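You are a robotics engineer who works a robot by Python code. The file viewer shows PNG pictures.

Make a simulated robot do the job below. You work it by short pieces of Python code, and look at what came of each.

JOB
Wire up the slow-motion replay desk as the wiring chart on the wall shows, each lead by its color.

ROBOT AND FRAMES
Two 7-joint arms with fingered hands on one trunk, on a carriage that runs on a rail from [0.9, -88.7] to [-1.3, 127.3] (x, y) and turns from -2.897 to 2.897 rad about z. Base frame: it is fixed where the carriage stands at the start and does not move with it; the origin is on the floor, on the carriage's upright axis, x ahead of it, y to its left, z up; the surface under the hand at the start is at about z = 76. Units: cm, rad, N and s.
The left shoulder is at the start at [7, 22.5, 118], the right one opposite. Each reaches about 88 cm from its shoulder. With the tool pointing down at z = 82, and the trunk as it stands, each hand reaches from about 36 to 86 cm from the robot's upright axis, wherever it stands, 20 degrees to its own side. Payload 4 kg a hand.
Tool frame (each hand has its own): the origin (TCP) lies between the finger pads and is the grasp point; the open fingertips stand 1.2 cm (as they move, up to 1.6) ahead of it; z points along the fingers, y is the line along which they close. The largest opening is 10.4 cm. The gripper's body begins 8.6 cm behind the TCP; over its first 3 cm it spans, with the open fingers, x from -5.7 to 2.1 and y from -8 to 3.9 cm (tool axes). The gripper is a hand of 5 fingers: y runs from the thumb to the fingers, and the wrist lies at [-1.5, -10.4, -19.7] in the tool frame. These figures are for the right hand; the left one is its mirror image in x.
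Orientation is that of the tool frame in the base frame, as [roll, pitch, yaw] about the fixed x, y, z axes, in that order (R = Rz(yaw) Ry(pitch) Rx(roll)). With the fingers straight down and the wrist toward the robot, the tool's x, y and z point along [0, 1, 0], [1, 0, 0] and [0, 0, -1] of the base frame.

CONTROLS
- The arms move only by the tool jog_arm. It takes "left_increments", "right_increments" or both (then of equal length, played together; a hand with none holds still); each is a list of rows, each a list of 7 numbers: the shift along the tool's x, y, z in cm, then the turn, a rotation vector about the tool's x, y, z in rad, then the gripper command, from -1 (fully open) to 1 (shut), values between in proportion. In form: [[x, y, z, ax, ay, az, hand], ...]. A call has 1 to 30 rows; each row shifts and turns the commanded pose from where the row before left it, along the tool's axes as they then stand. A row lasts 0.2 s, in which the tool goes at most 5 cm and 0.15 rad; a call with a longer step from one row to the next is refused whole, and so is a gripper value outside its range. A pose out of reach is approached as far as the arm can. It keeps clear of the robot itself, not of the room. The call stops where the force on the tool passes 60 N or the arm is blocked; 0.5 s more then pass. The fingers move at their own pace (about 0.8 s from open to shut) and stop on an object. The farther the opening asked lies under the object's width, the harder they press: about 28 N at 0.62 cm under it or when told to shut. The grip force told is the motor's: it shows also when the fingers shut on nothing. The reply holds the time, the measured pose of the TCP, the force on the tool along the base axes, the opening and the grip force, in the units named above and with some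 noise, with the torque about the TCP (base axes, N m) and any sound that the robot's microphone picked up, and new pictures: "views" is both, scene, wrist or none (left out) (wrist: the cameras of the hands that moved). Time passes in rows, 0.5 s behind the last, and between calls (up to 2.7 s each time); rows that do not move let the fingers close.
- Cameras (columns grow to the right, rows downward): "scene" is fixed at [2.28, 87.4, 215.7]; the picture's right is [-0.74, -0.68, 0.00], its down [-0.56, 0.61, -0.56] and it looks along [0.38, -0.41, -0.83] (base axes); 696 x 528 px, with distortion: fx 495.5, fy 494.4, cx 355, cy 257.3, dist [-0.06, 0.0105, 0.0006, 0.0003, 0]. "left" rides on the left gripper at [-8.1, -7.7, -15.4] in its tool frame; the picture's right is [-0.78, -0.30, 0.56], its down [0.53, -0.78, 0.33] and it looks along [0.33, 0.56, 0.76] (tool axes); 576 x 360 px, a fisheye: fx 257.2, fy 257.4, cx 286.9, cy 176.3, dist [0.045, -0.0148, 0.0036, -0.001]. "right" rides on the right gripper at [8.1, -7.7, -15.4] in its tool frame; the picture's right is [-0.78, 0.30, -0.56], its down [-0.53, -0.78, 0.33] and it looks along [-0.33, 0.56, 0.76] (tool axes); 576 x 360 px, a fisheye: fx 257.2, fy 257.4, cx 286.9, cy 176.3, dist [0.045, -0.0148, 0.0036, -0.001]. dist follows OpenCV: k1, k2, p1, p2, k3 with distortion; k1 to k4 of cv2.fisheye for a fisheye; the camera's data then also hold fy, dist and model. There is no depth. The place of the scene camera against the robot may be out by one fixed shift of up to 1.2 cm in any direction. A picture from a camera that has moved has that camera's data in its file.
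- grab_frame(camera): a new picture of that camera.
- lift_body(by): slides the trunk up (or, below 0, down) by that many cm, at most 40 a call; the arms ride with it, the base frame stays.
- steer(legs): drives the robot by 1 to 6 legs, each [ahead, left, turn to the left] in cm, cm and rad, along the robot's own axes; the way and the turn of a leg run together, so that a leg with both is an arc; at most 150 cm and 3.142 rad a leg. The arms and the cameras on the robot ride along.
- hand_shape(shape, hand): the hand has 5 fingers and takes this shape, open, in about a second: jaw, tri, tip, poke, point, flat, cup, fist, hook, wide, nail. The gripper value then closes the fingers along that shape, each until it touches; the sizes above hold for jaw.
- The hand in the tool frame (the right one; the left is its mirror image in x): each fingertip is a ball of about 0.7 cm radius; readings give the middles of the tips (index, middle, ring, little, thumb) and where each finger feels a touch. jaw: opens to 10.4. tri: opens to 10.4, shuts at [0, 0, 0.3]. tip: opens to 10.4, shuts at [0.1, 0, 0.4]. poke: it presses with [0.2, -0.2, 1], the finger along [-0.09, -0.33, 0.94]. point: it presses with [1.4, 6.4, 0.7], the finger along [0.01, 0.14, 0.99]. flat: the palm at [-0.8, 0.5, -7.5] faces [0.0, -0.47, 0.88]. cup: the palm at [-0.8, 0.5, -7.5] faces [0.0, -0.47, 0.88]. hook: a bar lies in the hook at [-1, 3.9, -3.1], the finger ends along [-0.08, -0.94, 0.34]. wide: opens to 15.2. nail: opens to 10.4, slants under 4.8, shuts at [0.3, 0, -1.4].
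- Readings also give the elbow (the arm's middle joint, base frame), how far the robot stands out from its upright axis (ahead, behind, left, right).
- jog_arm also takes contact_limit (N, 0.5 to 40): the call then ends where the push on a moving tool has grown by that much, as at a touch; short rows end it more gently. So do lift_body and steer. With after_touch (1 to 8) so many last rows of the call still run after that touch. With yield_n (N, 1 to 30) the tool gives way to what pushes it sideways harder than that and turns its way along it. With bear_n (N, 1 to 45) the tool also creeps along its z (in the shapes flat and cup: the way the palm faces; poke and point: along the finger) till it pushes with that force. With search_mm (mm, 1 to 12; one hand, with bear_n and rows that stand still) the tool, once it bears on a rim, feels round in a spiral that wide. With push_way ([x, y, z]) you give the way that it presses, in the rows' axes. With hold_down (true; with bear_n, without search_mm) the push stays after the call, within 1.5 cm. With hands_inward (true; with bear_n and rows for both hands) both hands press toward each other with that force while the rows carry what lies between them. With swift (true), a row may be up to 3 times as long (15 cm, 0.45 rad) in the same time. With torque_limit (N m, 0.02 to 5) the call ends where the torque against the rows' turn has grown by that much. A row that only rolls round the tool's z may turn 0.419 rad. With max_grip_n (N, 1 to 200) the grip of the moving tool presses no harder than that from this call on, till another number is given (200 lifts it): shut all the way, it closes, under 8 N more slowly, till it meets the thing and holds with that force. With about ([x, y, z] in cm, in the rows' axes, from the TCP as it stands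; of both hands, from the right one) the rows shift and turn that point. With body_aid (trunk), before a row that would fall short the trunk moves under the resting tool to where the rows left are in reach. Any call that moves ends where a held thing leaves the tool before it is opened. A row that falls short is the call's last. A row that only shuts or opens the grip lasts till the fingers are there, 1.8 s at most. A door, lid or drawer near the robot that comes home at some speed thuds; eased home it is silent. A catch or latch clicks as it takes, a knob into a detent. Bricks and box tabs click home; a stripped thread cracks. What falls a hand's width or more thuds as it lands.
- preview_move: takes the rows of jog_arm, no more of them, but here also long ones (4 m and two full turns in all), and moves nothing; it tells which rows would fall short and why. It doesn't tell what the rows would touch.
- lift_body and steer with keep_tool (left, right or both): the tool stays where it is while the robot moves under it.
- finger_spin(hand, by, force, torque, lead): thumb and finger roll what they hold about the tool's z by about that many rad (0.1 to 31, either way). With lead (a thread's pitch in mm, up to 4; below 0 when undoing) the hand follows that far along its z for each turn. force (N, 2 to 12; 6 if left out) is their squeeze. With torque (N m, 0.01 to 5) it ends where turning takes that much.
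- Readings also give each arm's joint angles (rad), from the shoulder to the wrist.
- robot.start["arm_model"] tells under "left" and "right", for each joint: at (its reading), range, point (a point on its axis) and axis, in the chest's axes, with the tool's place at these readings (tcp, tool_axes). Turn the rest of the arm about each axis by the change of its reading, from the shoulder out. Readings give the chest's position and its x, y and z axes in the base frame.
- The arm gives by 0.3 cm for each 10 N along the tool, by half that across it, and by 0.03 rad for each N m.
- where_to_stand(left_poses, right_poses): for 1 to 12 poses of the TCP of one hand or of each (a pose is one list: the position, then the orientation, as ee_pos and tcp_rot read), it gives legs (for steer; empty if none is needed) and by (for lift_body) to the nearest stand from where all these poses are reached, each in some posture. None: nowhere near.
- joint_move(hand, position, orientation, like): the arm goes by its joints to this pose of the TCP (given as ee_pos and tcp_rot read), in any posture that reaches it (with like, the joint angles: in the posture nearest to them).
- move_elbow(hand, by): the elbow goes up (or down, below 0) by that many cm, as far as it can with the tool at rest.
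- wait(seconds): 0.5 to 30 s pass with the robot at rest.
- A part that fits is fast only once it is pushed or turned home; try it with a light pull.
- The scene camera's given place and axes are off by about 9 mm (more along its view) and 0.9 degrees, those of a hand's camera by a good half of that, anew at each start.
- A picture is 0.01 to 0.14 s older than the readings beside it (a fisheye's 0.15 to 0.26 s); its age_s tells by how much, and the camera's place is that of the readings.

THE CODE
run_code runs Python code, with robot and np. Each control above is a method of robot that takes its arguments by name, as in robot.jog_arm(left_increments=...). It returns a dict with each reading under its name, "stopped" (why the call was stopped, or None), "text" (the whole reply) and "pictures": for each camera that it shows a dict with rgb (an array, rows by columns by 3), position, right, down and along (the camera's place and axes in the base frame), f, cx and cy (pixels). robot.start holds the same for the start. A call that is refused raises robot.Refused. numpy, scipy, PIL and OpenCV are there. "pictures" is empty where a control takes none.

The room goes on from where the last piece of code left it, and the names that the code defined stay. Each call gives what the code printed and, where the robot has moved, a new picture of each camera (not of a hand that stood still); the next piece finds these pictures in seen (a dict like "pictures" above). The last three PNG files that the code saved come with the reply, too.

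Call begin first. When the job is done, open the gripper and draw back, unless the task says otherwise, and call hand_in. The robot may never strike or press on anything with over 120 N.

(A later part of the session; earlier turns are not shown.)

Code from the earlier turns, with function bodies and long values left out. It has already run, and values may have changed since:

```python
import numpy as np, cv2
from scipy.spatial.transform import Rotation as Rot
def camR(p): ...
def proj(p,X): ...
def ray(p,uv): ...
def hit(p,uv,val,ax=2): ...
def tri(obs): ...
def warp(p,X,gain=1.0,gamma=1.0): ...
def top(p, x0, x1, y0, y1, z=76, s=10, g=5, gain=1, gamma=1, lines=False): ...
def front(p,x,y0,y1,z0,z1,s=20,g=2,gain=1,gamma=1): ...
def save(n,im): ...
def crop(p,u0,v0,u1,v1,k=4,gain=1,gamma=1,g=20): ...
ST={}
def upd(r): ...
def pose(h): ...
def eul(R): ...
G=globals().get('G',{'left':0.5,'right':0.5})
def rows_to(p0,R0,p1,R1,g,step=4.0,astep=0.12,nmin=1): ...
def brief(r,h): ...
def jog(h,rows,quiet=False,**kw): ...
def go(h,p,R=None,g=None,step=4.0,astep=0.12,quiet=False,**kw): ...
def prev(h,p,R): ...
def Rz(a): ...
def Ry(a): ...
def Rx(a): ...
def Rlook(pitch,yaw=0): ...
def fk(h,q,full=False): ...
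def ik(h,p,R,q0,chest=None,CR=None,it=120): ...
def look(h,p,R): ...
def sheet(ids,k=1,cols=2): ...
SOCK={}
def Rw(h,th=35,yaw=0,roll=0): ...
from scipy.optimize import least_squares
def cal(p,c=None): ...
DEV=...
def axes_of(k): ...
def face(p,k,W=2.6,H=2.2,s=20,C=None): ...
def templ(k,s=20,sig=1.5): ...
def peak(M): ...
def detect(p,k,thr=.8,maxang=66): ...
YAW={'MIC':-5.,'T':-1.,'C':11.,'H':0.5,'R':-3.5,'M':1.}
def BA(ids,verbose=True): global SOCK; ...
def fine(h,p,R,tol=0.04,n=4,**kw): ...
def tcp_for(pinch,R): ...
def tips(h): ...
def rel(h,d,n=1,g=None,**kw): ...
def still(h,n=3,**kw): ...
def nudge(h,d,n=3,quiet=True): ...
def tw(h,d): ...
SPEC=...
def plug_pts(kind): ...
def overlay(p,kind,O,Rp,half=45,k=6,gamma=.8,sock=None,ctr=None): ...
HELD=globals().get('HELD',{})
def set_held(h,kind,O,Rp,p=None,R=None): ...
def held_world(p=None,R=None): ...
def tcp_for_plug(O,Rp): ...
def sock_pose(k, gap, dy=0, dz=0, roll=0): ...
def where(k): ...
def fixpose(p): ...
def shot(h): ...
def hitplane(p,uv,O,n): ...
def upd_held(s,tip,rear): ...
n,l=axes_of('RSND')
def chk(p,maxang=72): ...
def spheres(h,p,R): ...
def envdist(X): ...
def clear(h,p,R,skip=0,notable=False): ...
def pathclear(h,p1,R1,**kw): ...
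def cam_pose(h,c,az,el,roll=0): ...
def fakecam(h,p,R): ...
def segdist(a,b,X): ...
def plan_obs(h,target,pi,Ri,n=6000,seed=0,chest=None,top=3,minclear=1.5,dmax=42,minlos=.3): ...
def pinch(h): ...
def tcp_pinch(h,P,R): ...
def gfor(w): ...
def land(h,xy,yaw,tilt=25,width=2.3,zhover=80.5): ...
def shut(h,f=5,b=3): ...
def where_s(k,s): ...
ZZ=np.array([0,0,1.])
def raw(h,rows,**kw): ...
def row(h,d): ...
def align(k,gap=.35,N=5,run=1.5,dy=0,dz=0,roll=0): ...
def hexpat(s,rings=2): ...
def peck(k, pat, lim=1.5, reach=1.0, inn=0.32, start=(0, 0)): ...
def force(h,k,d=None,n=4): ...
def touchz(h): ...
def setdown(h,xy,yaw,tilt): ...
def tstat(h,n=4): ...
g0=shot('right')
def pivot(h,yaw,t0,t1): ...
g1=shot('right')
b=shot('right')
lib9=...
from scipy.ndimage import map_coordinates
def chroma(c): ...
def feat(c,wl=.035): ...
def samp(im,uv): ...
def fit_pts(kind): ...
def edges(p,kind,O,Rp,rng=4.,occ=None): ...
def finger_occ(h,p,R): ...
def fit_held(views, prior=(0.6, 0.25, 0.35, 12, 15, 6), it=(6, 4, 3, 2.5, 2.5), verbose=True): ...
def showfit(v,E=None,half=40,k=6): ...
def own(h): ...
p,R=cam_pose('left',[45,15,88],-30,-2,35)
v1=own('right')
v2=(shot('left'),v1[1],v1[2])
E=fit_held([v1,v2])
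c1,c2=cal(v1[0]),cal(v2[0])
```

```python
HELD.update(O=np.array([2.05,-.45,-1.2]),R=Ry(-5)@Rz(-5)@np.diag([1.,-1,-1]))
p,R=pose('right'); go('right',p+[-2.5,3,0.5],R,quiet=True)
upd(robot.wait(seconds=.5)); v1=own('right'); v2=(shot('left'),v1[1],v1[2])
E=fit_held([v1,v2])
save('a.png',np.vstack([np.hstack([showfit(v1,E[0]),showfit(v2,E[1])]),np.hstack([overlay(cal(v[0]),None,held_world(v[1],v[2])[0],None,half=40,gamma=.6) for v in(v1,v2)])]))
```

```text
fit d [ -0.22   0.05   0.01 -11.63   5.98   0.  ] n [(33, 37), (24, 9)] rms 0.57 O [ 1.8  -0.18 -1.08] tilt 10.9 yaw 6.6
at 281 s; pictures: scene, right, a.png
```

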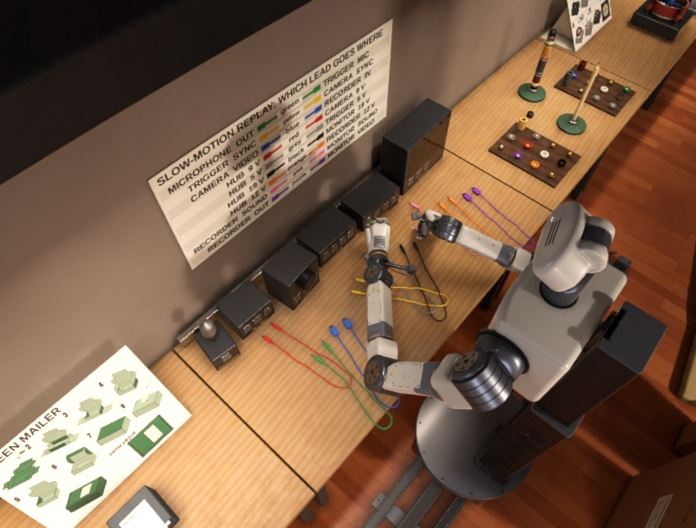

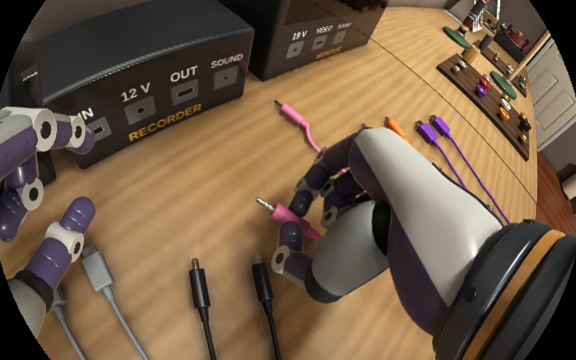

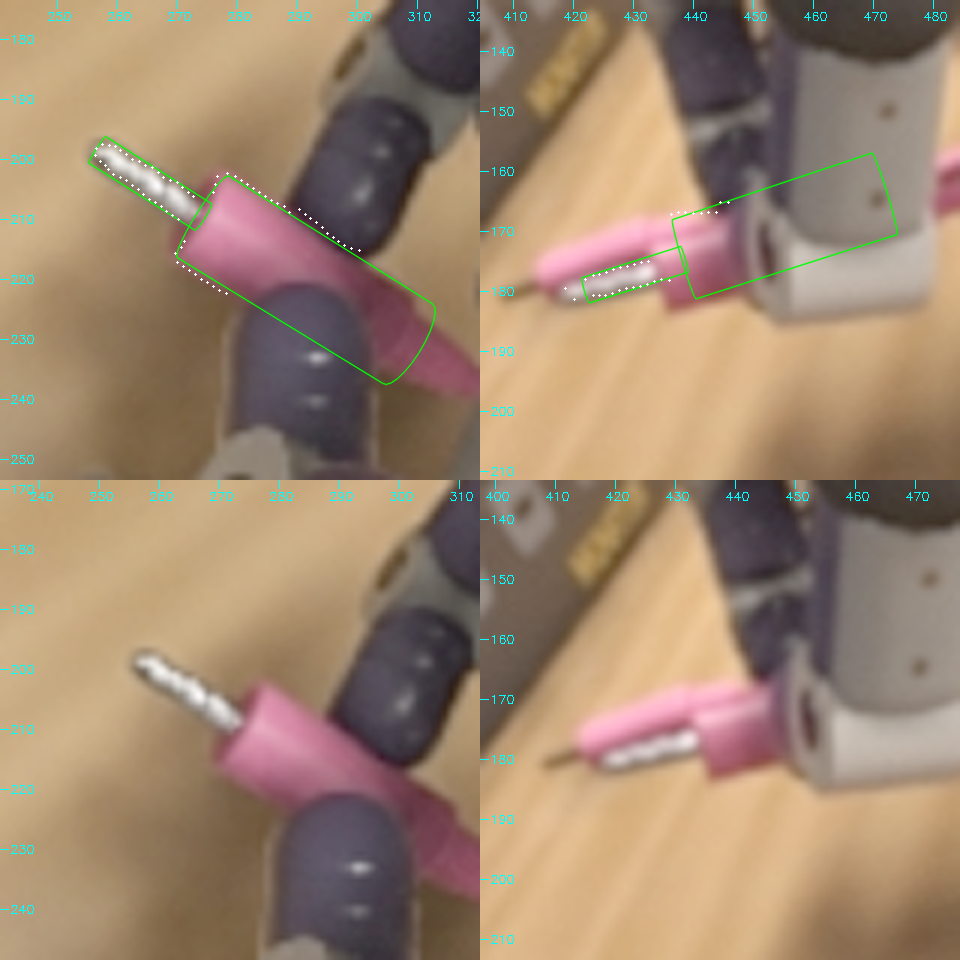

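```python
def fit_held(views,prior=(.6,.15,.15,12,15,6),it=(6,4,3,2.5,2.5),verbose=True,off=.2,anchor=None):
    # views: (shot, tcp, R). The second and later views (other hand) may be shifted as a whole by about `off` cm.
    kind=HELD['kind'];h=HELD['h'];O0=HELD['O'].copy();R0=HELD['R'].copy();nv=len(views);x=np.zeros(6+5*nv)
    piv=np.array([-(O0-pinch(h))@R0[:,0],0,0.])
    if anchor is None: anchor=ANCH[0]
    def mod(x):
        R=R0@Rz(x[3])@Ry(x[4])@Rx(x[5]);return O0+R0@(x[:3]+piv)-R@piv,R
    cams=[cal(v[0]) for v in views];pr=np.array(prior,float);oth=[v[0]['cam']!=h for v in views]
    sh=lambda x,i:x[6+2*nv+3*i:9+2*nv+3*i]*oth[i]
    if SPEC[kind]['round']: pr[5]=.01
    for rng in it:
        O,R=mod(x);E=[edges(c,kind,v[1]+v[2]@O+sh(x,i),v[2]@R,rng,finger_occ(h,v[1],v[2])) for i,(c,v) in enumerate(zip(cams,views))]
        A=[[np.array([e[i] for e in EE]) for i in range(4)] for EE in E]
        def res(x):
            O,R=mod(x);r=[]
            for i,(c,v,a) in enumerate(zip(cams,views,A)):
                if len(a[0]): r.append((((proj(c,(a[0]@R.T+O)@v[2].T+v[1]+sh(x,i))-a[2])*a[1]).sum(1)+x[6+2*i+a[3]])/1.0)
            d=R.T@(O-anchor)
            return np.concatenate(r+[[x[0]/pr[0],d[1]/pr[1],d[2]/pr[2]],x[3:6]/pr[3:],x[6:6+2*nv]/.4,x[6+2*nv:]/off])
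        s=least_squares(res,x,loss='soft_l1',f_scale=1.5);x=s.x
    O,R=mod(x);HELD['O']=O;HELD['R']=R
    for i,v in enumerate(views):
        if oth[i]: views[i]=(v[0],v[1]+sh(x,i),v[2])
    if verbose: print('fit d',x[:6],'n',[(int((a[3]==0).sum()),int((a[3]==1).sum())) if len(a[0]) else 0 for a in A],'rms %.2f'%(np.sqrt((s.fun**2).mean())),'O',O,'tilt %.1f yaw %.1f'%(np.degrees(np.arcsin(R[2,0])),np.degrees(np.arcsin(R[1,0]))),'anch',(R.T@(O-anchor)),'off',[sh(x,i) for i in range(nv) if oth[i]])
    return E
def anchor_now(h,n=4):
    T=[]
    for i in range(n):
        t=raw(h,[row(h,[0,0,0])]).get(h+'_touch')
        if t and t[0] and t[4]: T.append((np.array(t[0])+t[4])/2)
    f=np.array(ST[h+'_fingertips'])[[0,4]].mean(0);m=np.mean(T,0);ANCH[0]=m+(m-f)*[.3,0,.5];print('anchor',ANCH[0],'w',ST[h+'_gripper_width']);return ANCH[0]
ANCH=[None]
p,R=cam_pose('left',[48,13,87.5],-34,0,33); print(p,pathclear('left',p,R)); 
go('right',*tcp_for_plug([53,-8,80],Rz(8)),step=1.5,astep=.08,quiet=True)
go('left',p,R,quiet=True); anchor_now('right')
V=[own('right')]; V.append((shot('left'),V[0][1],V[0][2]))
E=fit_held(V)
def showall(V,E): return np.vstack([np.hstack([showfit(v,e,half=36) for v,e in zip(V,E)]),np.hstack([overlay(cal(v[0]),None,held_world(v[1],v[2])[0],None,half=36,gamma=.6) for v in V])])
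save('a.png',showall(V,E))
```

```text
[64.71  4.14 84.6 ] (3.98, 'R', 12)
left p=[64.96  4.37 84.64] F=[-0.5 -0.3  0.6] w=2.47 gf=0.0 | right_touch: [[0.38, 0.34, -1.08], -, -, -, [0.37, -0.76, -1.29]] err 0.34 cm 0.003 rad
anchor [ 0.38 -0.19 -1.11] w 0.37
fit d [  0.07  -0.14  -0.34   4.28 -10.38  -0.  ] n [(30, 48), (20, 10)] rms 0.43 O [ 1.82 -0.15 -1.01] tilt 0.6 yaw 2.4 anch [ 1.44  0.03 -0.09] off [array([ 0.12, -0.03, -0.06])]
at 284 s; pictures: scene, right, left, a.png
```

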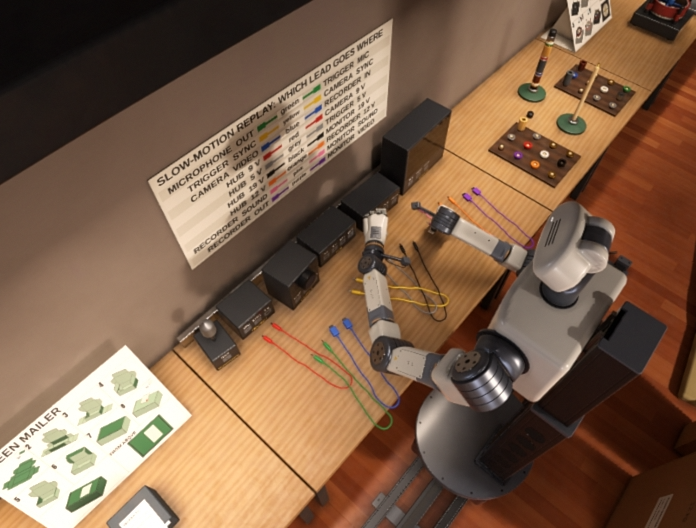

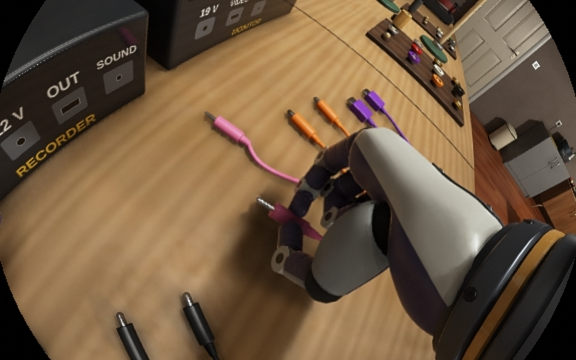

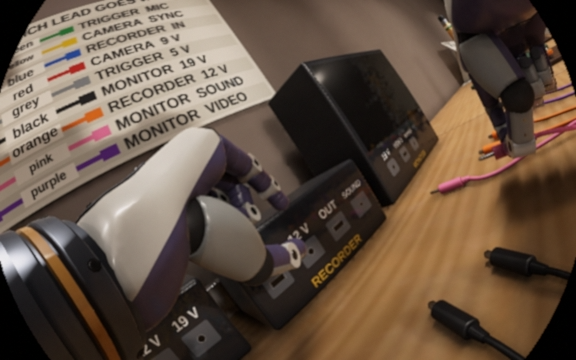

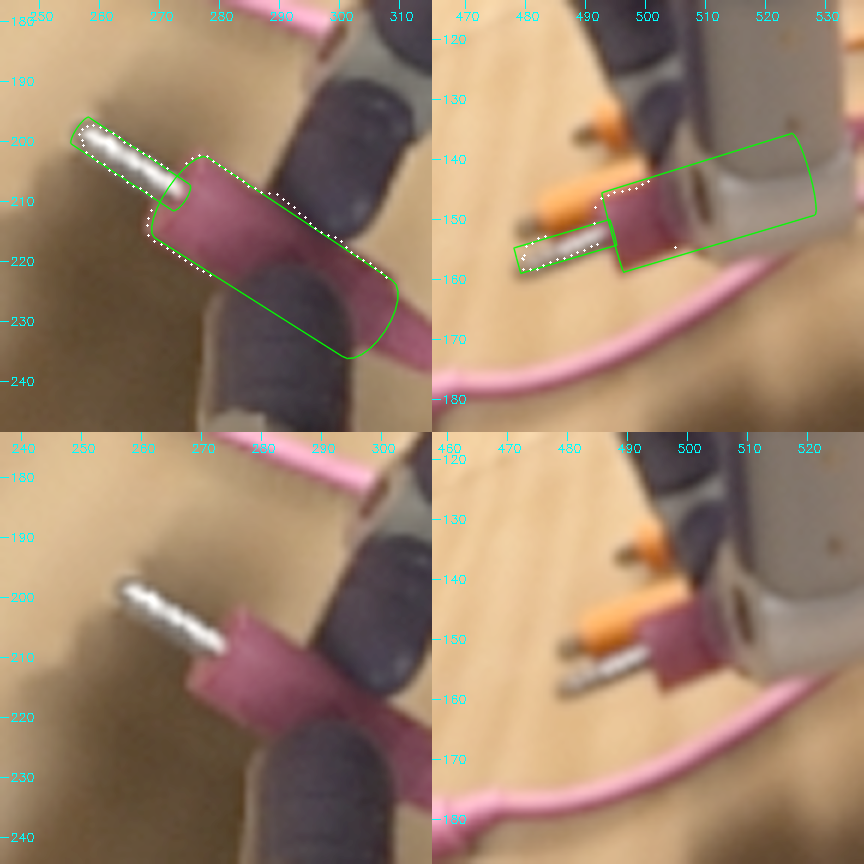

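```python
go('left',pose('left')[0]+[-4,12,3],quiet=True)
HELD['R']=Ry(-1.5)@HELD['R']
go('right',*sock_pose('RSND',3.2),step=1.5,astep=.08,quiet=True)
anchor_now('right',2); ANCH[0][2]=-1.03
V=[own('right')];E=fit_held(V,prior=(.6,.5,.02,12,.5,6));im=showall(V,E)
align('RSND',gap=.3)
def feel(k,step=.07,nmax=30,fmax=1.3,d0=-.3,verbose=True):
    h=HELD['h'];n,l=axes_of(k);d=d0;log=[]
    for i in range(nmax):
        F,r=force(h,k,n*step,n=3);d+=step;log.append(np.r_[d,F,r[h+'_gripper_width']])
        if r['stopped'] or -F[0]>fmax: break
    if verbose: print(np.array(log)[-verbose*30:],where(k))
    return d,F
d,F=feel('RSND')
save('a.png',im)
```

```text
anchor [ 0.37 -0.22 -1.09] w 0.37
fit d [ 0.03 -0.01 -0.03  1.77  0.03  0.  ] n [(27, 47)] rms 0.39 O [ 1.85 -0.19 -0.98] tilt 2.1 yaw 0.6 anch [ 1.48 -0.02  0.  ] off []
align err [-0.17 -0.35 -0.2 ] sd [0.06 0.07 0.07]
[[-0.23 -0.04  0.02 -0.21  0.36]
 [-0.16  0.01  0.02 -0.07  0.32]
 [-0.09  0.32  0.16 -0.21  0.41]
 [-0.02 -0.09  0.07 -0.11  0.41]
 [ 0.05 -0.01 -0.36 -0.2   0.4 ]
 [ 0.12 -0.13  0.51  0.05  0.4 ]
 [ 0.19 -0.72  0.97 -0.08  0.39]
 [ 0.26 -1.35  0.91  0.21  0.39]] [ 0.29  0.17 -0.03]
at 301 s; pictures: scene, right, left, a.png
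```

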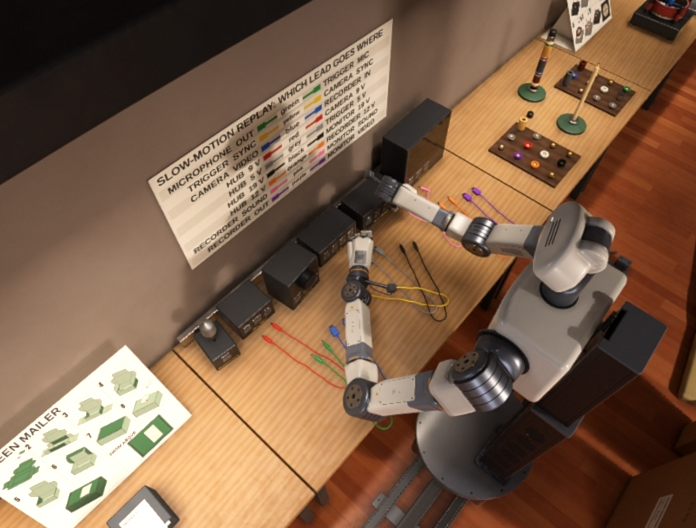

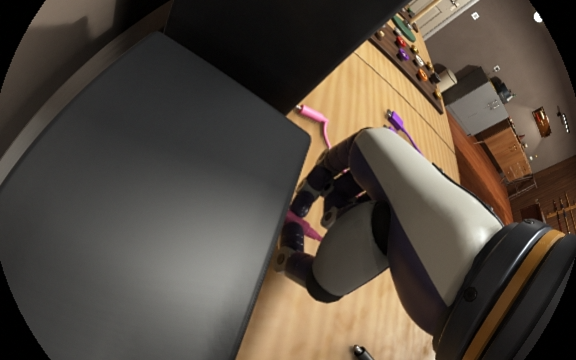

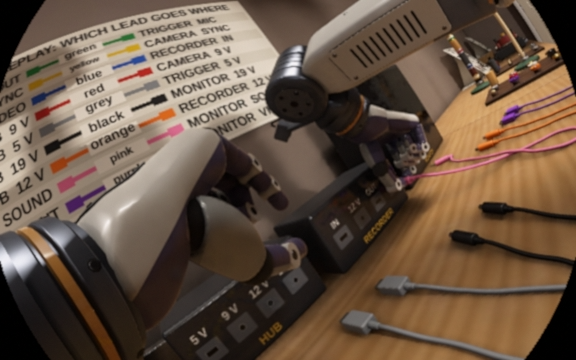

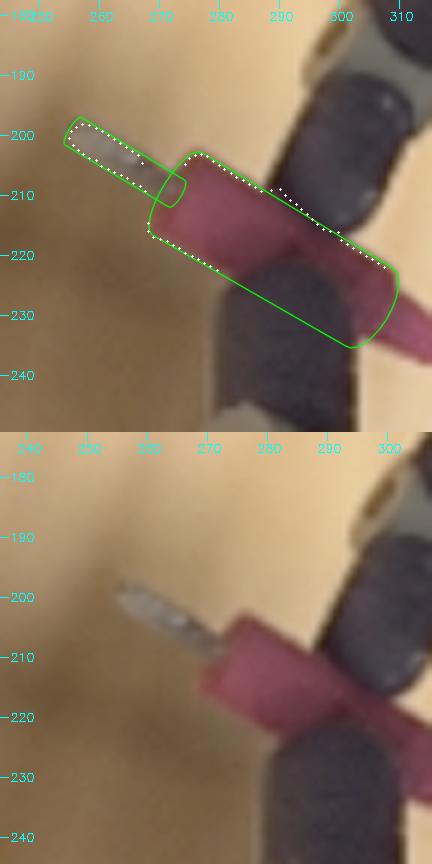

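```python
def follow(k,d,F,dmax,fmax=4,gain=.06,step=.07,nmax=25):
    h=HELD['h'];n,l=axes_of(k);log=[];lat=np.zeros(2)
    for i in range(nmax):
        s=np.clip(F[1:]*gain*(np.abs(F[1:])>.3),-.1,.1);lat+=s
        a=step if(-F[0]<fmax and d<dmax) else 0
        if a==0 and not s.any(): break
        F,r=force(h,k,n*a+s[0]*l+s[1]*ZZ,n=3);d+=a;log.append(np.r_[d,lat,F,r[h+'_gripper_width']])
        ex=[x for x in r['text'].split('\n') if x.startswith('sound') or 'click' in x or 'heard' in x]
        if ex: print(d,ex)
        if r['stopped']: print(r['stopped']);break
    print(np.array(log),where(k));return d,F
d,F=follow('RSND',d,F,1.0,nmax=14)
```

```text
[[ 0.33  0.05  0.   -1.75  0.53  0.67  0.39]
 [ 0.4   0.09  0.04 -2.74  0.45  0.1   0.39]
 [ 0.47  0.11  0.04 -2.79 -2.55 -0.95  0.37]
 [ 0.54  0.01 -0.02 -3.81 -2.08 -0.41  0.37]
 [ 0.61 -0.09 -0.04 -3.64 -1.55 -0.6   0.36]
 [ 0.68 -0.18 -0.08 -4.31 -0.84 -0.47  0.35]
 [ 0.68 -0.23 -0.11 -3.47 -0.51  0.03  0.35]
 [ 0.75 -0.26 -0.11 -3.35 -0.84 -0.78  0.35]
 [ 0.82 -0.31 -0.15 -4.65 -0.08  0.19  0.35]] [ 0.82 -0.16 -0.04]
at 310 s; pictures: scene, right
```

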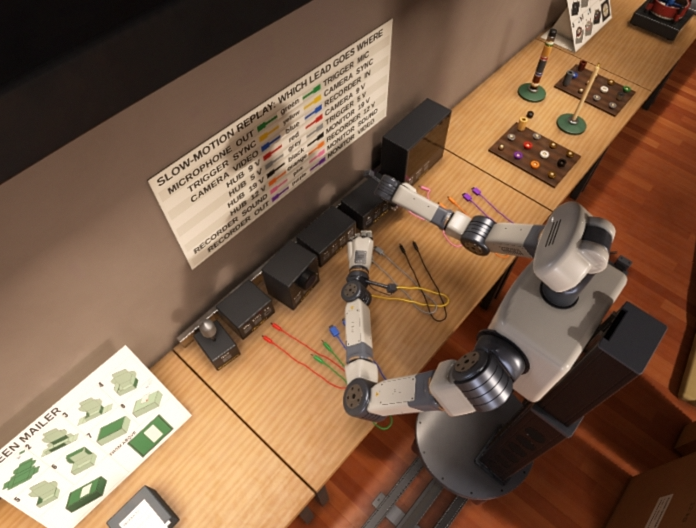

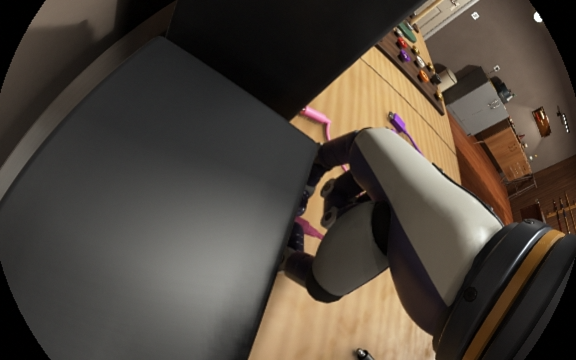

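```python
d,F=follow('RSND',d,F,1.75,fmax=9,step=.09,nmax=14); print(ST['right_touch'])
a=shot('right');b=shot('left')
u,v=proj(cal(b),SOCK['RSND']).astype(int)
save('a.png',np.hstack([crop(a,260,180,340,260,k=6,gamma=.6,g=10),crop(b,u-35,v-45,u+45,v+35,k=6,gamma=.6,g=10)]))
```

```text
[[ 0.91  0.    0.   -5.66  0.77  0.32  0.39]
 [ 1.    0.05  0.02 -4.52  1.35  0.7   0.39]
 [ 1.09  0.13  0.06 -5.98  1.29  0.75  0.39]
 [ 1.18  0.2   0.11 -5.64  0.76  0.85  0.39]
 [ 1.27  0.25  0.16 -7.37 -0.35  0.6   0.38]
 [ 1.36  0.23  0.19 -7.49 -0.11  0.02  0.37]
 [ 1.45  0.23  0.19 -7.83 -0.45  0.24  0.38]
 [ 1.54  0.2   0.19 -8.04 -0.03  0.7   0.38]
 [ 1.63  0.2   0.24 -8.29  0.2  -0.06  0.42]
 [ 1.72  0.2   0.24 -7.07 -0.03 -0.06  0.37]
 [ 1.81  0.2   0.24 -6.58 -0.07  0.21  0.37]] [1.5  0.04 0.19]
[[0.27, 0.18, -0.96], None, None, None, [0.17, -0.65, -0.87]]
at 320 s; pictures: scene, right, a.png
```

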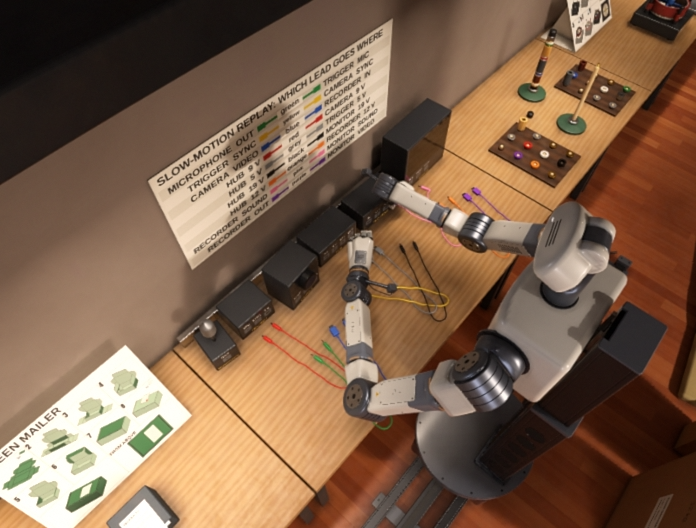

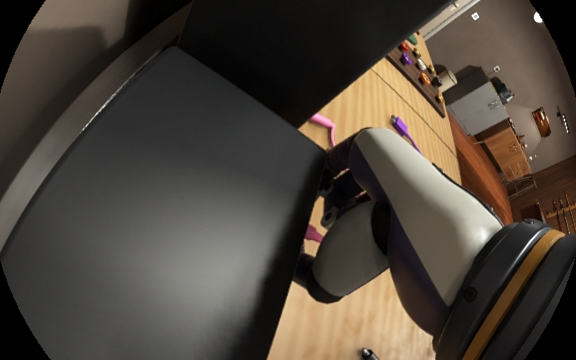

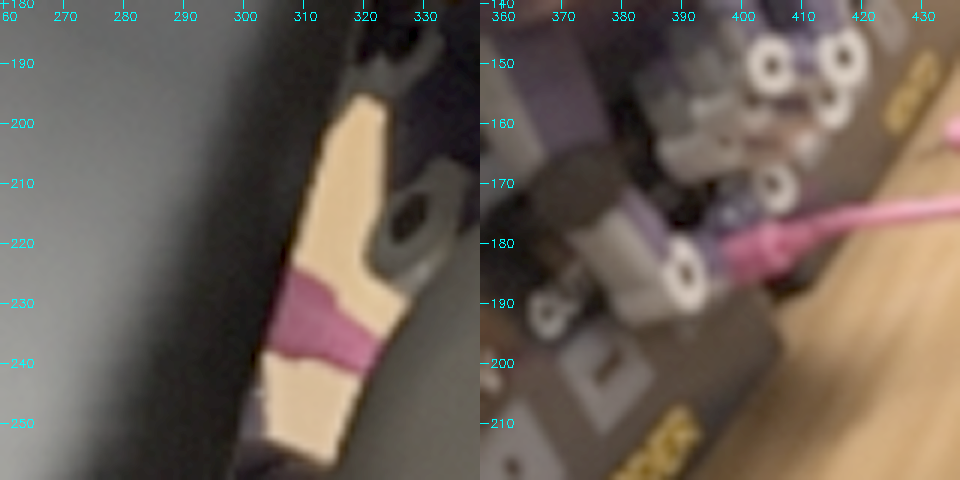

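```python
F,r=force('right','RSND',-n*.3); print(F)
G['right']=gfor(1.9); r=still('right',n=4)
rel('right',[-1.0,0,2.0],n=4); rel('right',[-4,0,1.5],n=2,quiet=True)
R=Rw('right',30,15); go('right',tcp_pinch('right',[59,-8,83],R),R,quiet=True)
upd(robot.wait(seconds=.5));a=shot('right');b=shot('left'); chk(a); chk(b)
ims=[]
for s in(a,b):
    ims+= [overlay(cal(s),'jack',SOCK['RSND'],Rz(YAW['R']),half=36,gamma=.6,sock='RSND',ctr=SOCK['RSND']-[1,0,0])]
save('a.png',np.hstack(ims))
```

```text
[-0.13 -0.6   0.71]
right p=[67.16 -7.65 79.07] F=[ 0.12 -0.12  0.11] w=1.97 gf=0.0
right p=[66.11 -7.78 81.18] F=[0.  0.6 0.1] w=1.97 gf=0.1
RIN [0.04 0.01]; R12 [0.01 0.04]; ROUT [0.03 0.05]; M19 [0.01 0.05]; MVID [0.06 0.07]; MSND [0.04 0.04]; 
H9 [ 0.11 -0.03]; H12 [ 0.1  -0.03]; RIN [0.15 0.03]; R12 [0.19 0.02]; ROUT [0.25 0.01];
at 327 s; pictures: scene, right, a.png
```

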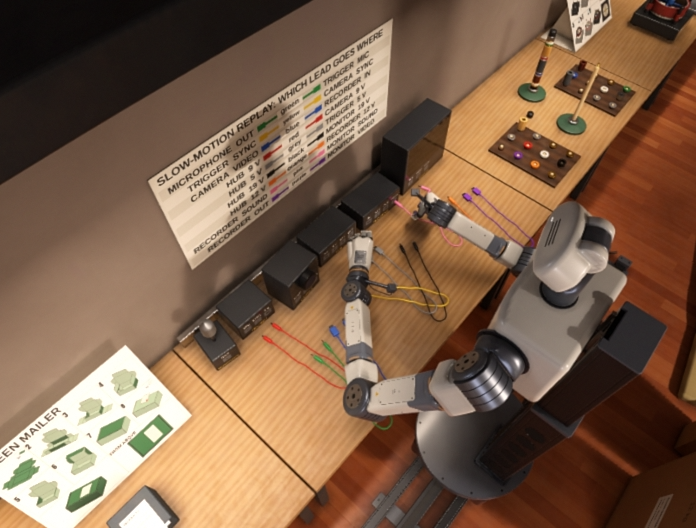

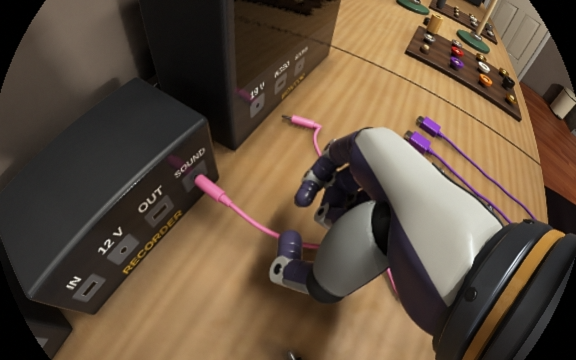

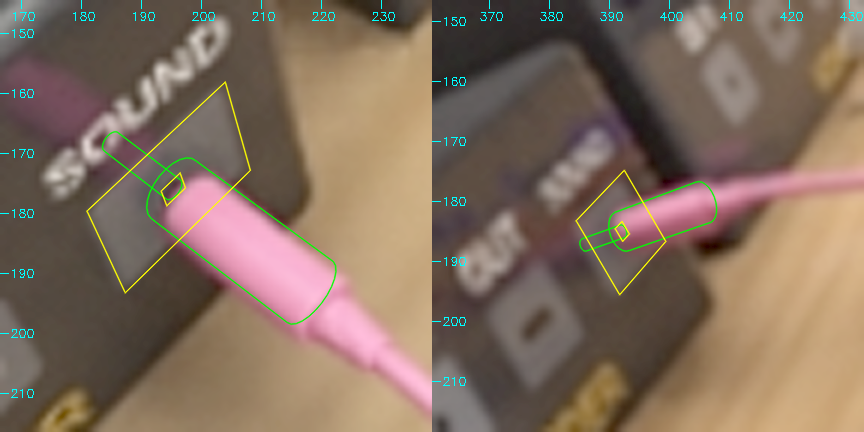

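```python
def sounds(r): return [x for x in r['text'].split('\n') if 'sound' in x.lower() or 'click' in x or 'heard' in x or 'microphone' in x]
def goavg(h,p,R,vec,N=4):
    # arrive at p along vec (cm), averaging the camera pose readings on the way
    vec=np.array(vec,float);go(h,p-vec*1.1,R,step=2,quiet=True);E=[]
    for i in range(N):
        raw(h,[row(h,vec/N),row(h,0*vec)]);E.append(shot(h)['tcp']+vec*(N-1-i)/N)
    e=np.mean(E,0)-p;raw(h,[row(h,-e),row(h,0*e)]);return e
k='RSND';n,l=axes_of(k);R=Rw('right',22,YAW['R']);G['right']=gfor(2.0)
P=SOCK[k]-n*2.3+[0,0,.08]
go('right',tcp_pinch('right',P+[-1,0,3.5],R),R,quiet=True)
print(goavg('right',tcp_pinch('right',P+[0,0,1.5],R),R,[0.5,0,-1]))
r=rel('right',[0,0,-1.5],n=6,contact_limit=2)
G['right']=1.;r=still('right',n=7,max_grip_n=22)
def pushhome(h,k,fmax=16,step=.08,nmax=16,gain=.04):
    n,l=axes_of(k);F,r=force(h,k,None,3);d=0;log=[]
    for i in range(nmax):
        s=np.clip(F[1:]*gain*(np.abs(F[1:])>.6),-.08,.08)
        F,r=force(h,k,n*step+s[0]*l+s[1]*ZZ,n=3);d+=step;log.append(np.r_[d,F,r[h+'_gripper_width'],r[h+'_grip_force'],np.array(r[h+'_ee_pos'])@n])
        if sounds(r): print(round(d,2),sounds(r))
        if r['stopped']: print(r['stopped']);break
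        if -F[0]>fmax: break
    print(np.array(log));return F
F=pushhome('right',k); a=shot('right')
save('a.png',np.hstack([overlay(cal(a),None,SOCK['RSND'],Rz(YAW['R']),half=45,gamma=.6,ctr=SOCK['RSND']-[1,0,0])]))
```

```text
[ 0.05 -0.12 -0.06]
right p=[66.75 -7.36 78.69] F=[ 0.  -0.9 -0.6] w=2.00 gf=0.1
right p=[66.84 -7.32 78.76] F=[-0.09 -0.97  0.11] w=0.52 gf=22.2 | right_touch: [[0.39, 0.4, -1.21], -, -, -, [0.3, -0.63, -1.3]]
1.28 ['heard: snap']
[[  0.08  -1.93   0.24  -0.01   0.53  22.4   67.08]
 [  0.16  -3.63  -0.42   0.11   0.53  22.    67.2 ]
 [  0.24  -4.11   0.16  -0.14   0.53  21.6   67.21]
 [  0.32  -6.24   0.12   0.06   0.53  22.1   67.01]
 [  0.4   -6.27  -0.16   0.1    0.53  22.6   67.01]
 [  0.48  -8.23  -0.7    0.3    0.52  21.5   67.04]
 [  0.56  -9.99   0.1    0.05   0.52  22.3   67.22]
 [  0.64  -9.55  -0.08   0.26   0.52  21.9   67.22]
 [  0.72 -11.55  -0.63   0.84   0.52  22.    67.27]
 [  0.8  -10.23  -0.77  -0.4    0.52  21.8   67.51]
 [  0.88 -10.34  -0.22   0.11   0.52  21.6   67.54]
 [  0.96 -10.6   -0.58  -0.04   0.52  21.8   67.51]
 [  1.04 -11.    -1.     0.4    0.52  21.9   67.63]
 [  1.12  -9.15  -0.74   0.37   0.52  22.3   67.79]
 [  1.2   -9.63  -0.85   0.17   0.52  22.3   67.79]
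 [  1.28  -9.53  -0.02   0.35   0.5   22.1   67.87]]
at 351 s; pictures: scene, right, a.png
```

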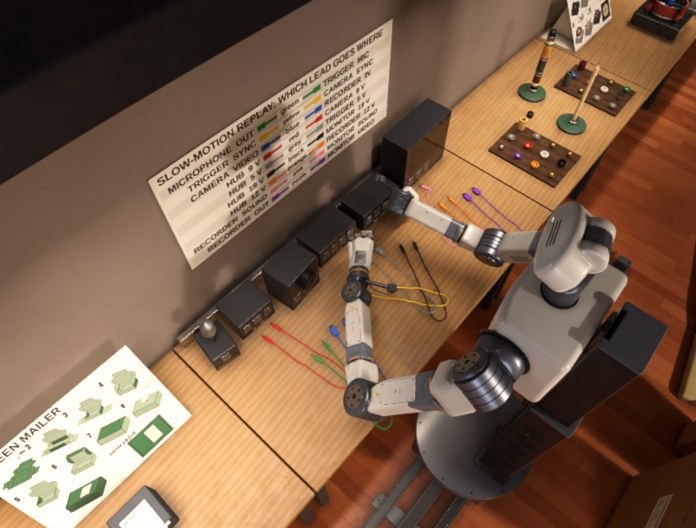

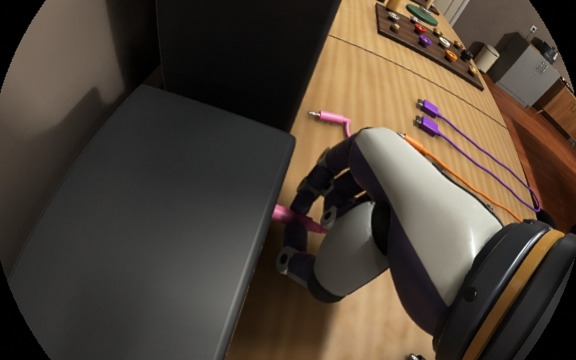

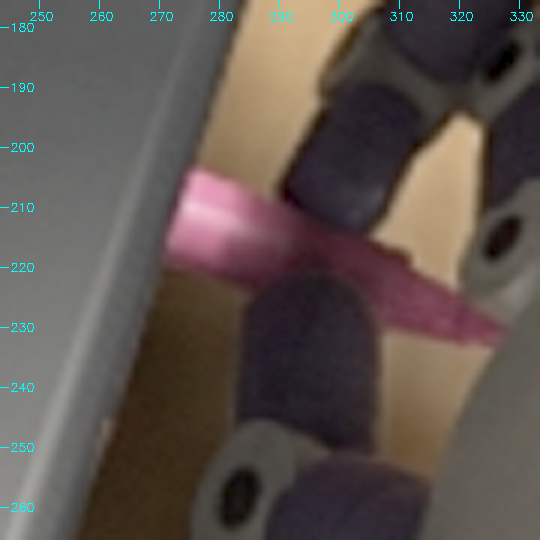

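```python
def unload(h,k,pull=0):
    n,l=axes_of(k);F,r=force(h,k,None,3)
    for i in range(6):
        e=np.array([F[0]-pull,F[1],F[2]])
        if np.abs(e).max()<.9: break
        s=np.clip(e*[.045,.04,.04],-.35,.35);F,r=force(h,k,n*s[0]+l*s[1]+ZZ*s[2],3)
        if sounds(r): print(sounds(r))
    print('force',F);return F
unload('right',k); unload('right',k,pull=2.5); unload('right',k)
G['right']=gfor(1.9); r=still('right',n=4,quiet=True)
rel('right',[-.8,0,2.0],n=4,quiet=True); rel('right',[-4,0,1.5],n=2,quiet=True)
R=Rw('right',30,15); go('right',tcp_pinch('right',[59,-8,83],R),R,quiet=True)
upd(robot.wait(seconds=.5));a=shot('right');b=shot('left'); chk(a); chk(b)
save('a.png',np.hstack([overlay(cal(s),'jack',SOCK['RSND'],Rz(YAW['R']),half=36,gamma=.6,sock='RSND',ctr=SOCK['RSND']-[1,0,0]) for s in(a,b)]))
```

```text
force [ 0.69 -0.23  0.08]
force [ 2.91  0.76 -0.05]
force [-0.24 -0.89  0.06]
RIN [-0.28  0.17]; R12 [-0.3   0.37]; ROUT [-0.18  0.54]; M19 [-0.07  0.05]; MVID [-0.01  0.03]; MSND [-0.05  0.  ]; 
H9 [0.02 0.01]; H12 [0.03 0.01]; RIN [-0.06  0.07]; R12 [0.08 0.12]; ROUT [0.34 0.15];
at 365 s; pictures: scene, right, a.png
```

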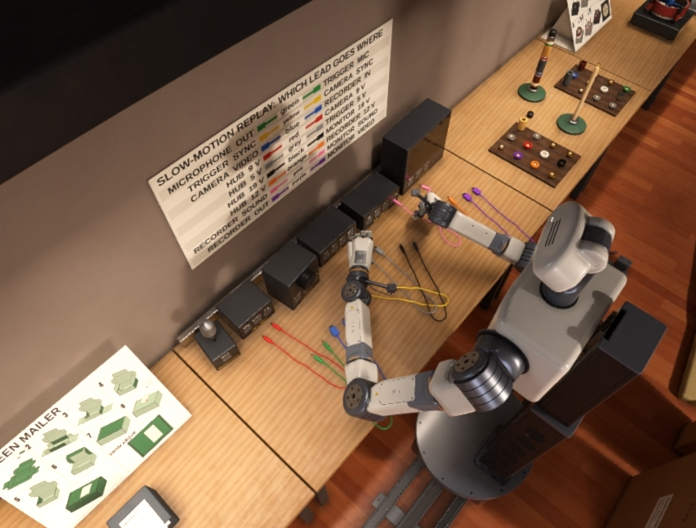

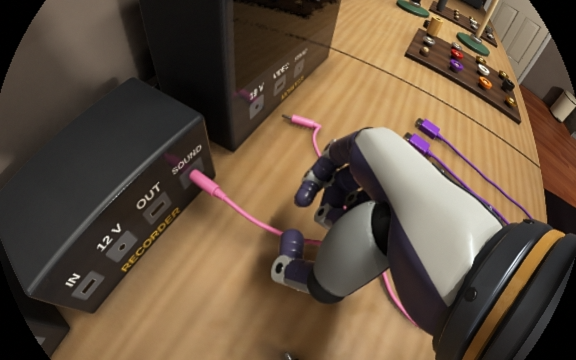

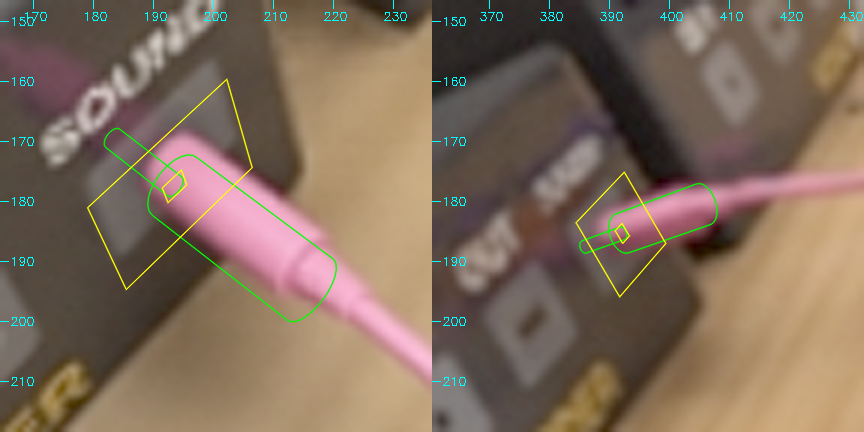

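```python
FULL=set(['RSND'])
def relocate(dev,shots,thr=.78,maxang=72,verbose=True):
    ks=DEV[dev]
    for it in range(2):
        O=[(cal(s),k) for s in shots for k in ks if k not in FULL];O=[(c,k,detect(c,k,thr,maxang)) for c,k in O];O=[(c,k,d[0]) for c,k,d in O if d]
        if not O: print('no plates seen');return
        C=np.mean([SOCK[k] for k in ks],0);ids=sorted(set(c['id'] for c,_,_ in O))
        f=lambda x,k:C+Rz(x[2])@(SOCK[k]-C)+[x[0],x[1],0]
        res=lambda x:np.r_[np.ravel([(proj(c,f(x,k)+x[3+3*ids.index(c['id']):][:3])-uv)/.3 for c,k,uv in O]),x[:2]/1.,x[2]/3,x[3:]/.08]
        s=least_squares(res,np.zeros(3+3*len(ids)));x=s.x
        new={k:f(x,k) for k in ks};SOCK.update(new);YAW[dev]+=x[2]
        if verbose and it==0: print(dev,len(O),'obs, moved',x[:3],'rms %.2f'%np.sqrt((s.fun**2).mean()))
    print({k:SOCK[k] for k in ks},'yaw %.1f'%YAW[dev])
S=[a,b]
for P,R in (([57,-12,84],Rw('right',35,35)),([56,-16,85],Rw('right',35,45)),([55,-24,84],Rw('right',35,35)),([57,-18,83],Rw('right',30,10))):
    go('right',tcp_pinch('right',P,R),R,quiet=True);upd(robot.wait(seconds=.5));S.append(shot('right'))
relocate('R',S);relocate('M',S)
save('a.png',top(cal(S[-2]),52,70,-24,-2,z=76.54,s=36,g=2))
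```

```text
R 15 obs, moved [ 0.24 -0.2   1.71] rms 0.55
{'RIN': array([69.38,  5.42, 79.93]), 'R12': array([69.34,  1.02, 79.94]), 'ROUT': array([69.27, -3.4 , 79.98]), 'RSND': array([69.25, -7.82, 79.98])} yaw -0.6
M 15 obs, moved [ 0.02 -0.09 -0.02] rms 0.56
{'M19': array([ 69.89, -18.5 ,  79.91]), 'MVID': array([ 70.06, -23.49,  79.91]), 'MSND': array([ 70.29, -28.5 ,  79.88])} yaw 2.3
at 371 s; pictures: scene, right, a.png
```

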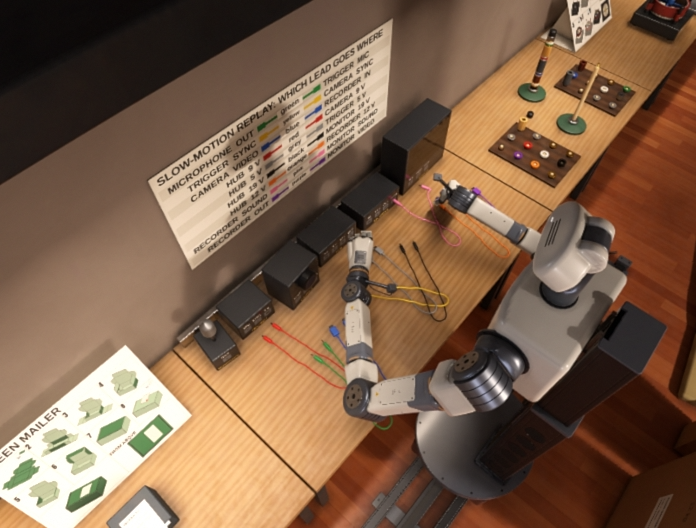

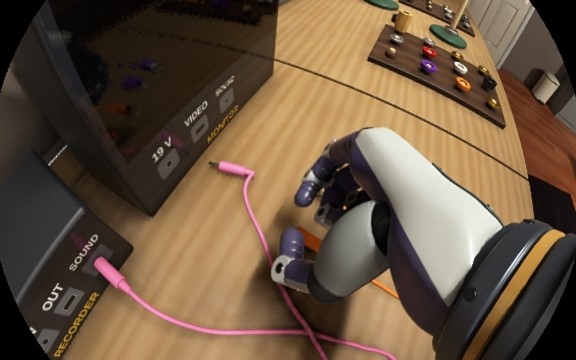

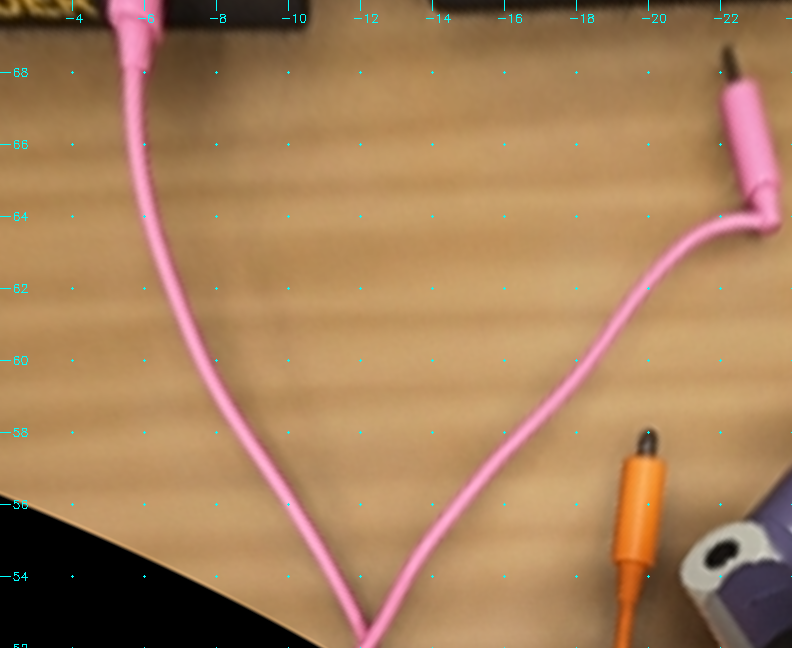

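```python
def fit_table(s,kind,front,yaw,it=(7,5,3,2.5)):
    c=cal(s);z=76+SPEC[kind]['bh']/2;x=np.array([front[0],front[1],yaw,0,0.]);x0=x.copy()
    for rng in it:
        E=edges(c,kind,np.array([x[0],x[1],z]),Rz(x[2]),rng)
        if len(E)<8: print('few edges');return np.array([x[0],x[1],z]),x[2],E
        a=[np.array([e[i] for e in E]) for i in range(4)]
        res=lambda x:np.r_[((proj(c,a[0]@Rz(x[2]).T+[x[0],x[1],z])-a[2])*a[1]).sum(1)+x[3+a[3]],(x-x0)/[.5,.5,12,.4,.4]]
        x=least_squares(res,x,loss='soft_l1').x
    print('on table: front',x[:2],'yaw %.1f'%x[2],'n',len(E));return np.array([x[0],x[1],z]),x[2],E
def land(h,xy,yaw,tilt=0,width=2.3,zhover=80.5,roll=0,b=3):
    R=Rw(h,tilt,yaw,roll);G[h]=gfor(width)
    go(h,tcp_pinch(h,[*xy,zhover],R),R,quiet=True)
    goavg(h,tcp_pinch(h,[*xy,77.5],R),R,[0,0,-1.5],N=3)
    raw(h,[row(h,[0,0,-.12])]*11,contact_limit=2)
    r=still(h,n=3,bear_n=b,push_way=tw(h,[0,0,-1]));print('tips',tips(h)[[0,4]].ravel())
s=shot('right');O,yw,E=fit_table(s,'jack',[67.65,-22.55],14)
P=O-Rz(yw)[:,0]*1.9
land('right',P[:2],yw,tilt=30); a=shot('right')
shut('right',f=5,b=4); g0=shot('right'); tstat('right',2)
rel('right',[-.5,0,2.5],n=4,quiet=True); tstat('right',3); b=shot('right')
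save('a.png',np.hstack([crop(x,240,175,330,265,k=5,gamma=.6,g=10) for x in(a,g0,b)]))
```

```text
on table: front [ 67.13 -22.79] yaw 15.9 n 58
right p=[ 65.68 -23.15  75.41] F=[-0.28 -0.14  1.83] w=2.29 gf=0.1 | right_touch: [-, -, -, -, [-0.2, -2.21, -0.73]]
tips [ 65.82 -25.09  76.74  64.65 -21.36  76.89]
right p=[ 65.76 -23.11  75.41] F=[-0.27  0.21  3.65] w=0.56 gf=5.1 | right_touch: [[0.33, 0.47, -1.12], -, -, -, [0.21, -0.94, -1.14]]
tips [ 65.68 -23.95  76.78  64.89 -21.96  76.85]
touch [ 0.26  0.43 -1.25  0.17 -0.85 -1.19] w,gf [0.56 5.  ] tips [ 0.42  0.79 -1.33  0.27 -1.34 -1.51] others []
touch [ 0.3   0.28 -1.2   0.17 -0.7  -1.3 ] w,gf [0.53 2.83] tips [ 0.4   0.78 -1.25  0.27 -1.34 -1.51] others []
at 383 s; pictures: scene, right, a.png
```

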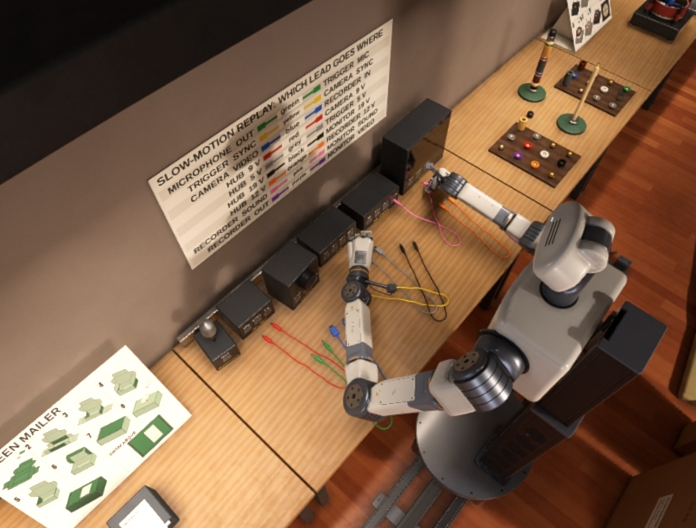

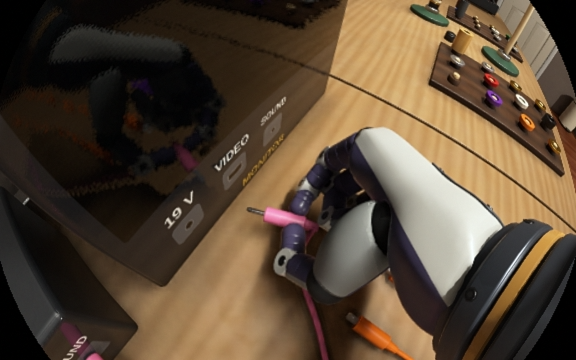

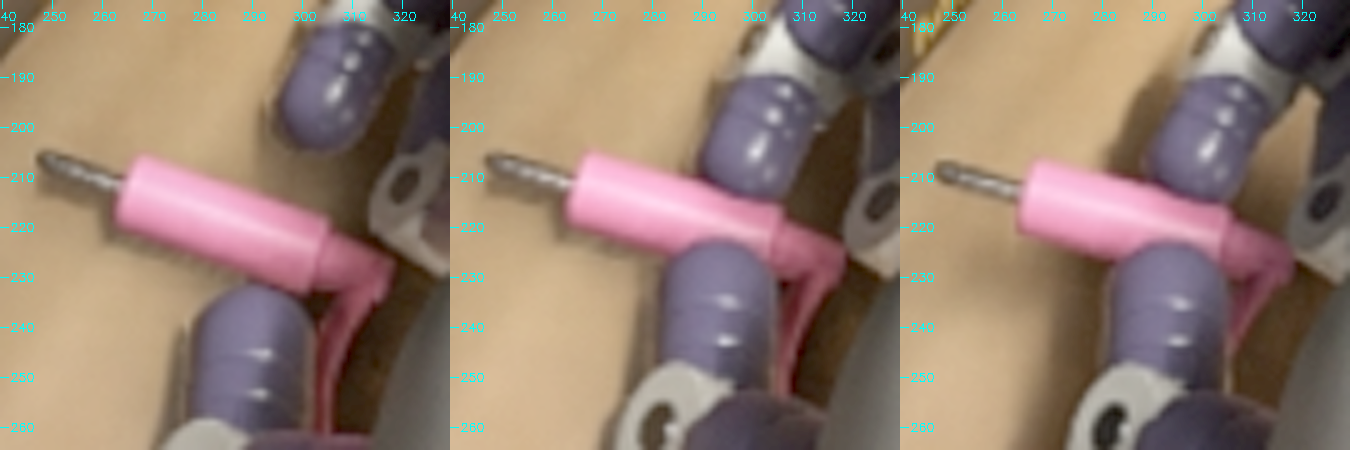

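```python
O,yw,E=fit_table(g0,'jack',O[:2],yw+3); set_held('right','jack',O,Rz(yw),g0['tcp'],g0['R']); print(HELD)
ANCH[0]=HELD['O']-HELD['R'][:,0]*2.1; print(ANCH)
k='MSND'; p,R=sock_pose(k,2.3); print(clear('right',*sock_pose(k,-1.4)),prev('right',p,R).split('\n')[0])
go('right',p,R,step=1.2,astep=.06); tstat('right',2)
V=[own('right')];E=fit_held(V,prior=(.6,.3,.04,8,2,6));save('a.png',np.hstack([showfit(V[0],E[0]),overlay(cal(V[0][0]),None,SOCK[k],None,sock=k,half=40,gamma=.6)])); chk(V[0][0],80)
```

```text
on table: front [ 67.28 -22.52] yaw 21.5 n 59
{'h': 'right', 'kind': 'jack', 'O': array([ 2.1 , -0.22, -0.15]), 'R': array([[ 0.86, -0.08,  0.5 ],
       [-0.1 , -1.  ,  0.  ],
       [ 0.5 , -0.05, -0.86]])}
[array([ 0.29, -0.01, -1.2 ])]
(-0.64, 'M', 18) every row is in reach
right p=[ 65.12 -28.58  78.71] F=[0.2 0.7 0.7] w=0.52 gf=2.5 | right_touch: [[0.36, 0.25, -1.26], -, -, -, [0.24, -0.71, -1.34]] err 0.33 cm 0.004 rad
touch [ 0.27  0.34 -1.17  0.21 -0.68 -1.31] w,gf [0.52 3.1 ] tips [ 0.4   0.78 -1.25  0.27 -1.34 -1.51] others []
fit d [-0.13  0.21 -0.   -2.5   0.91 -0.  ] n [(28, 29)] rms 0.52 O [ 1.96 -0.32 -0.19] tilt 31.0 yaw -3.1 anch [ 1.96  0.2  -0.01] off []
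MVID [ 0.   -0.28]; MSND [-0.13 -0.31];
at 385 s; pictures: scene, right, a.png
```

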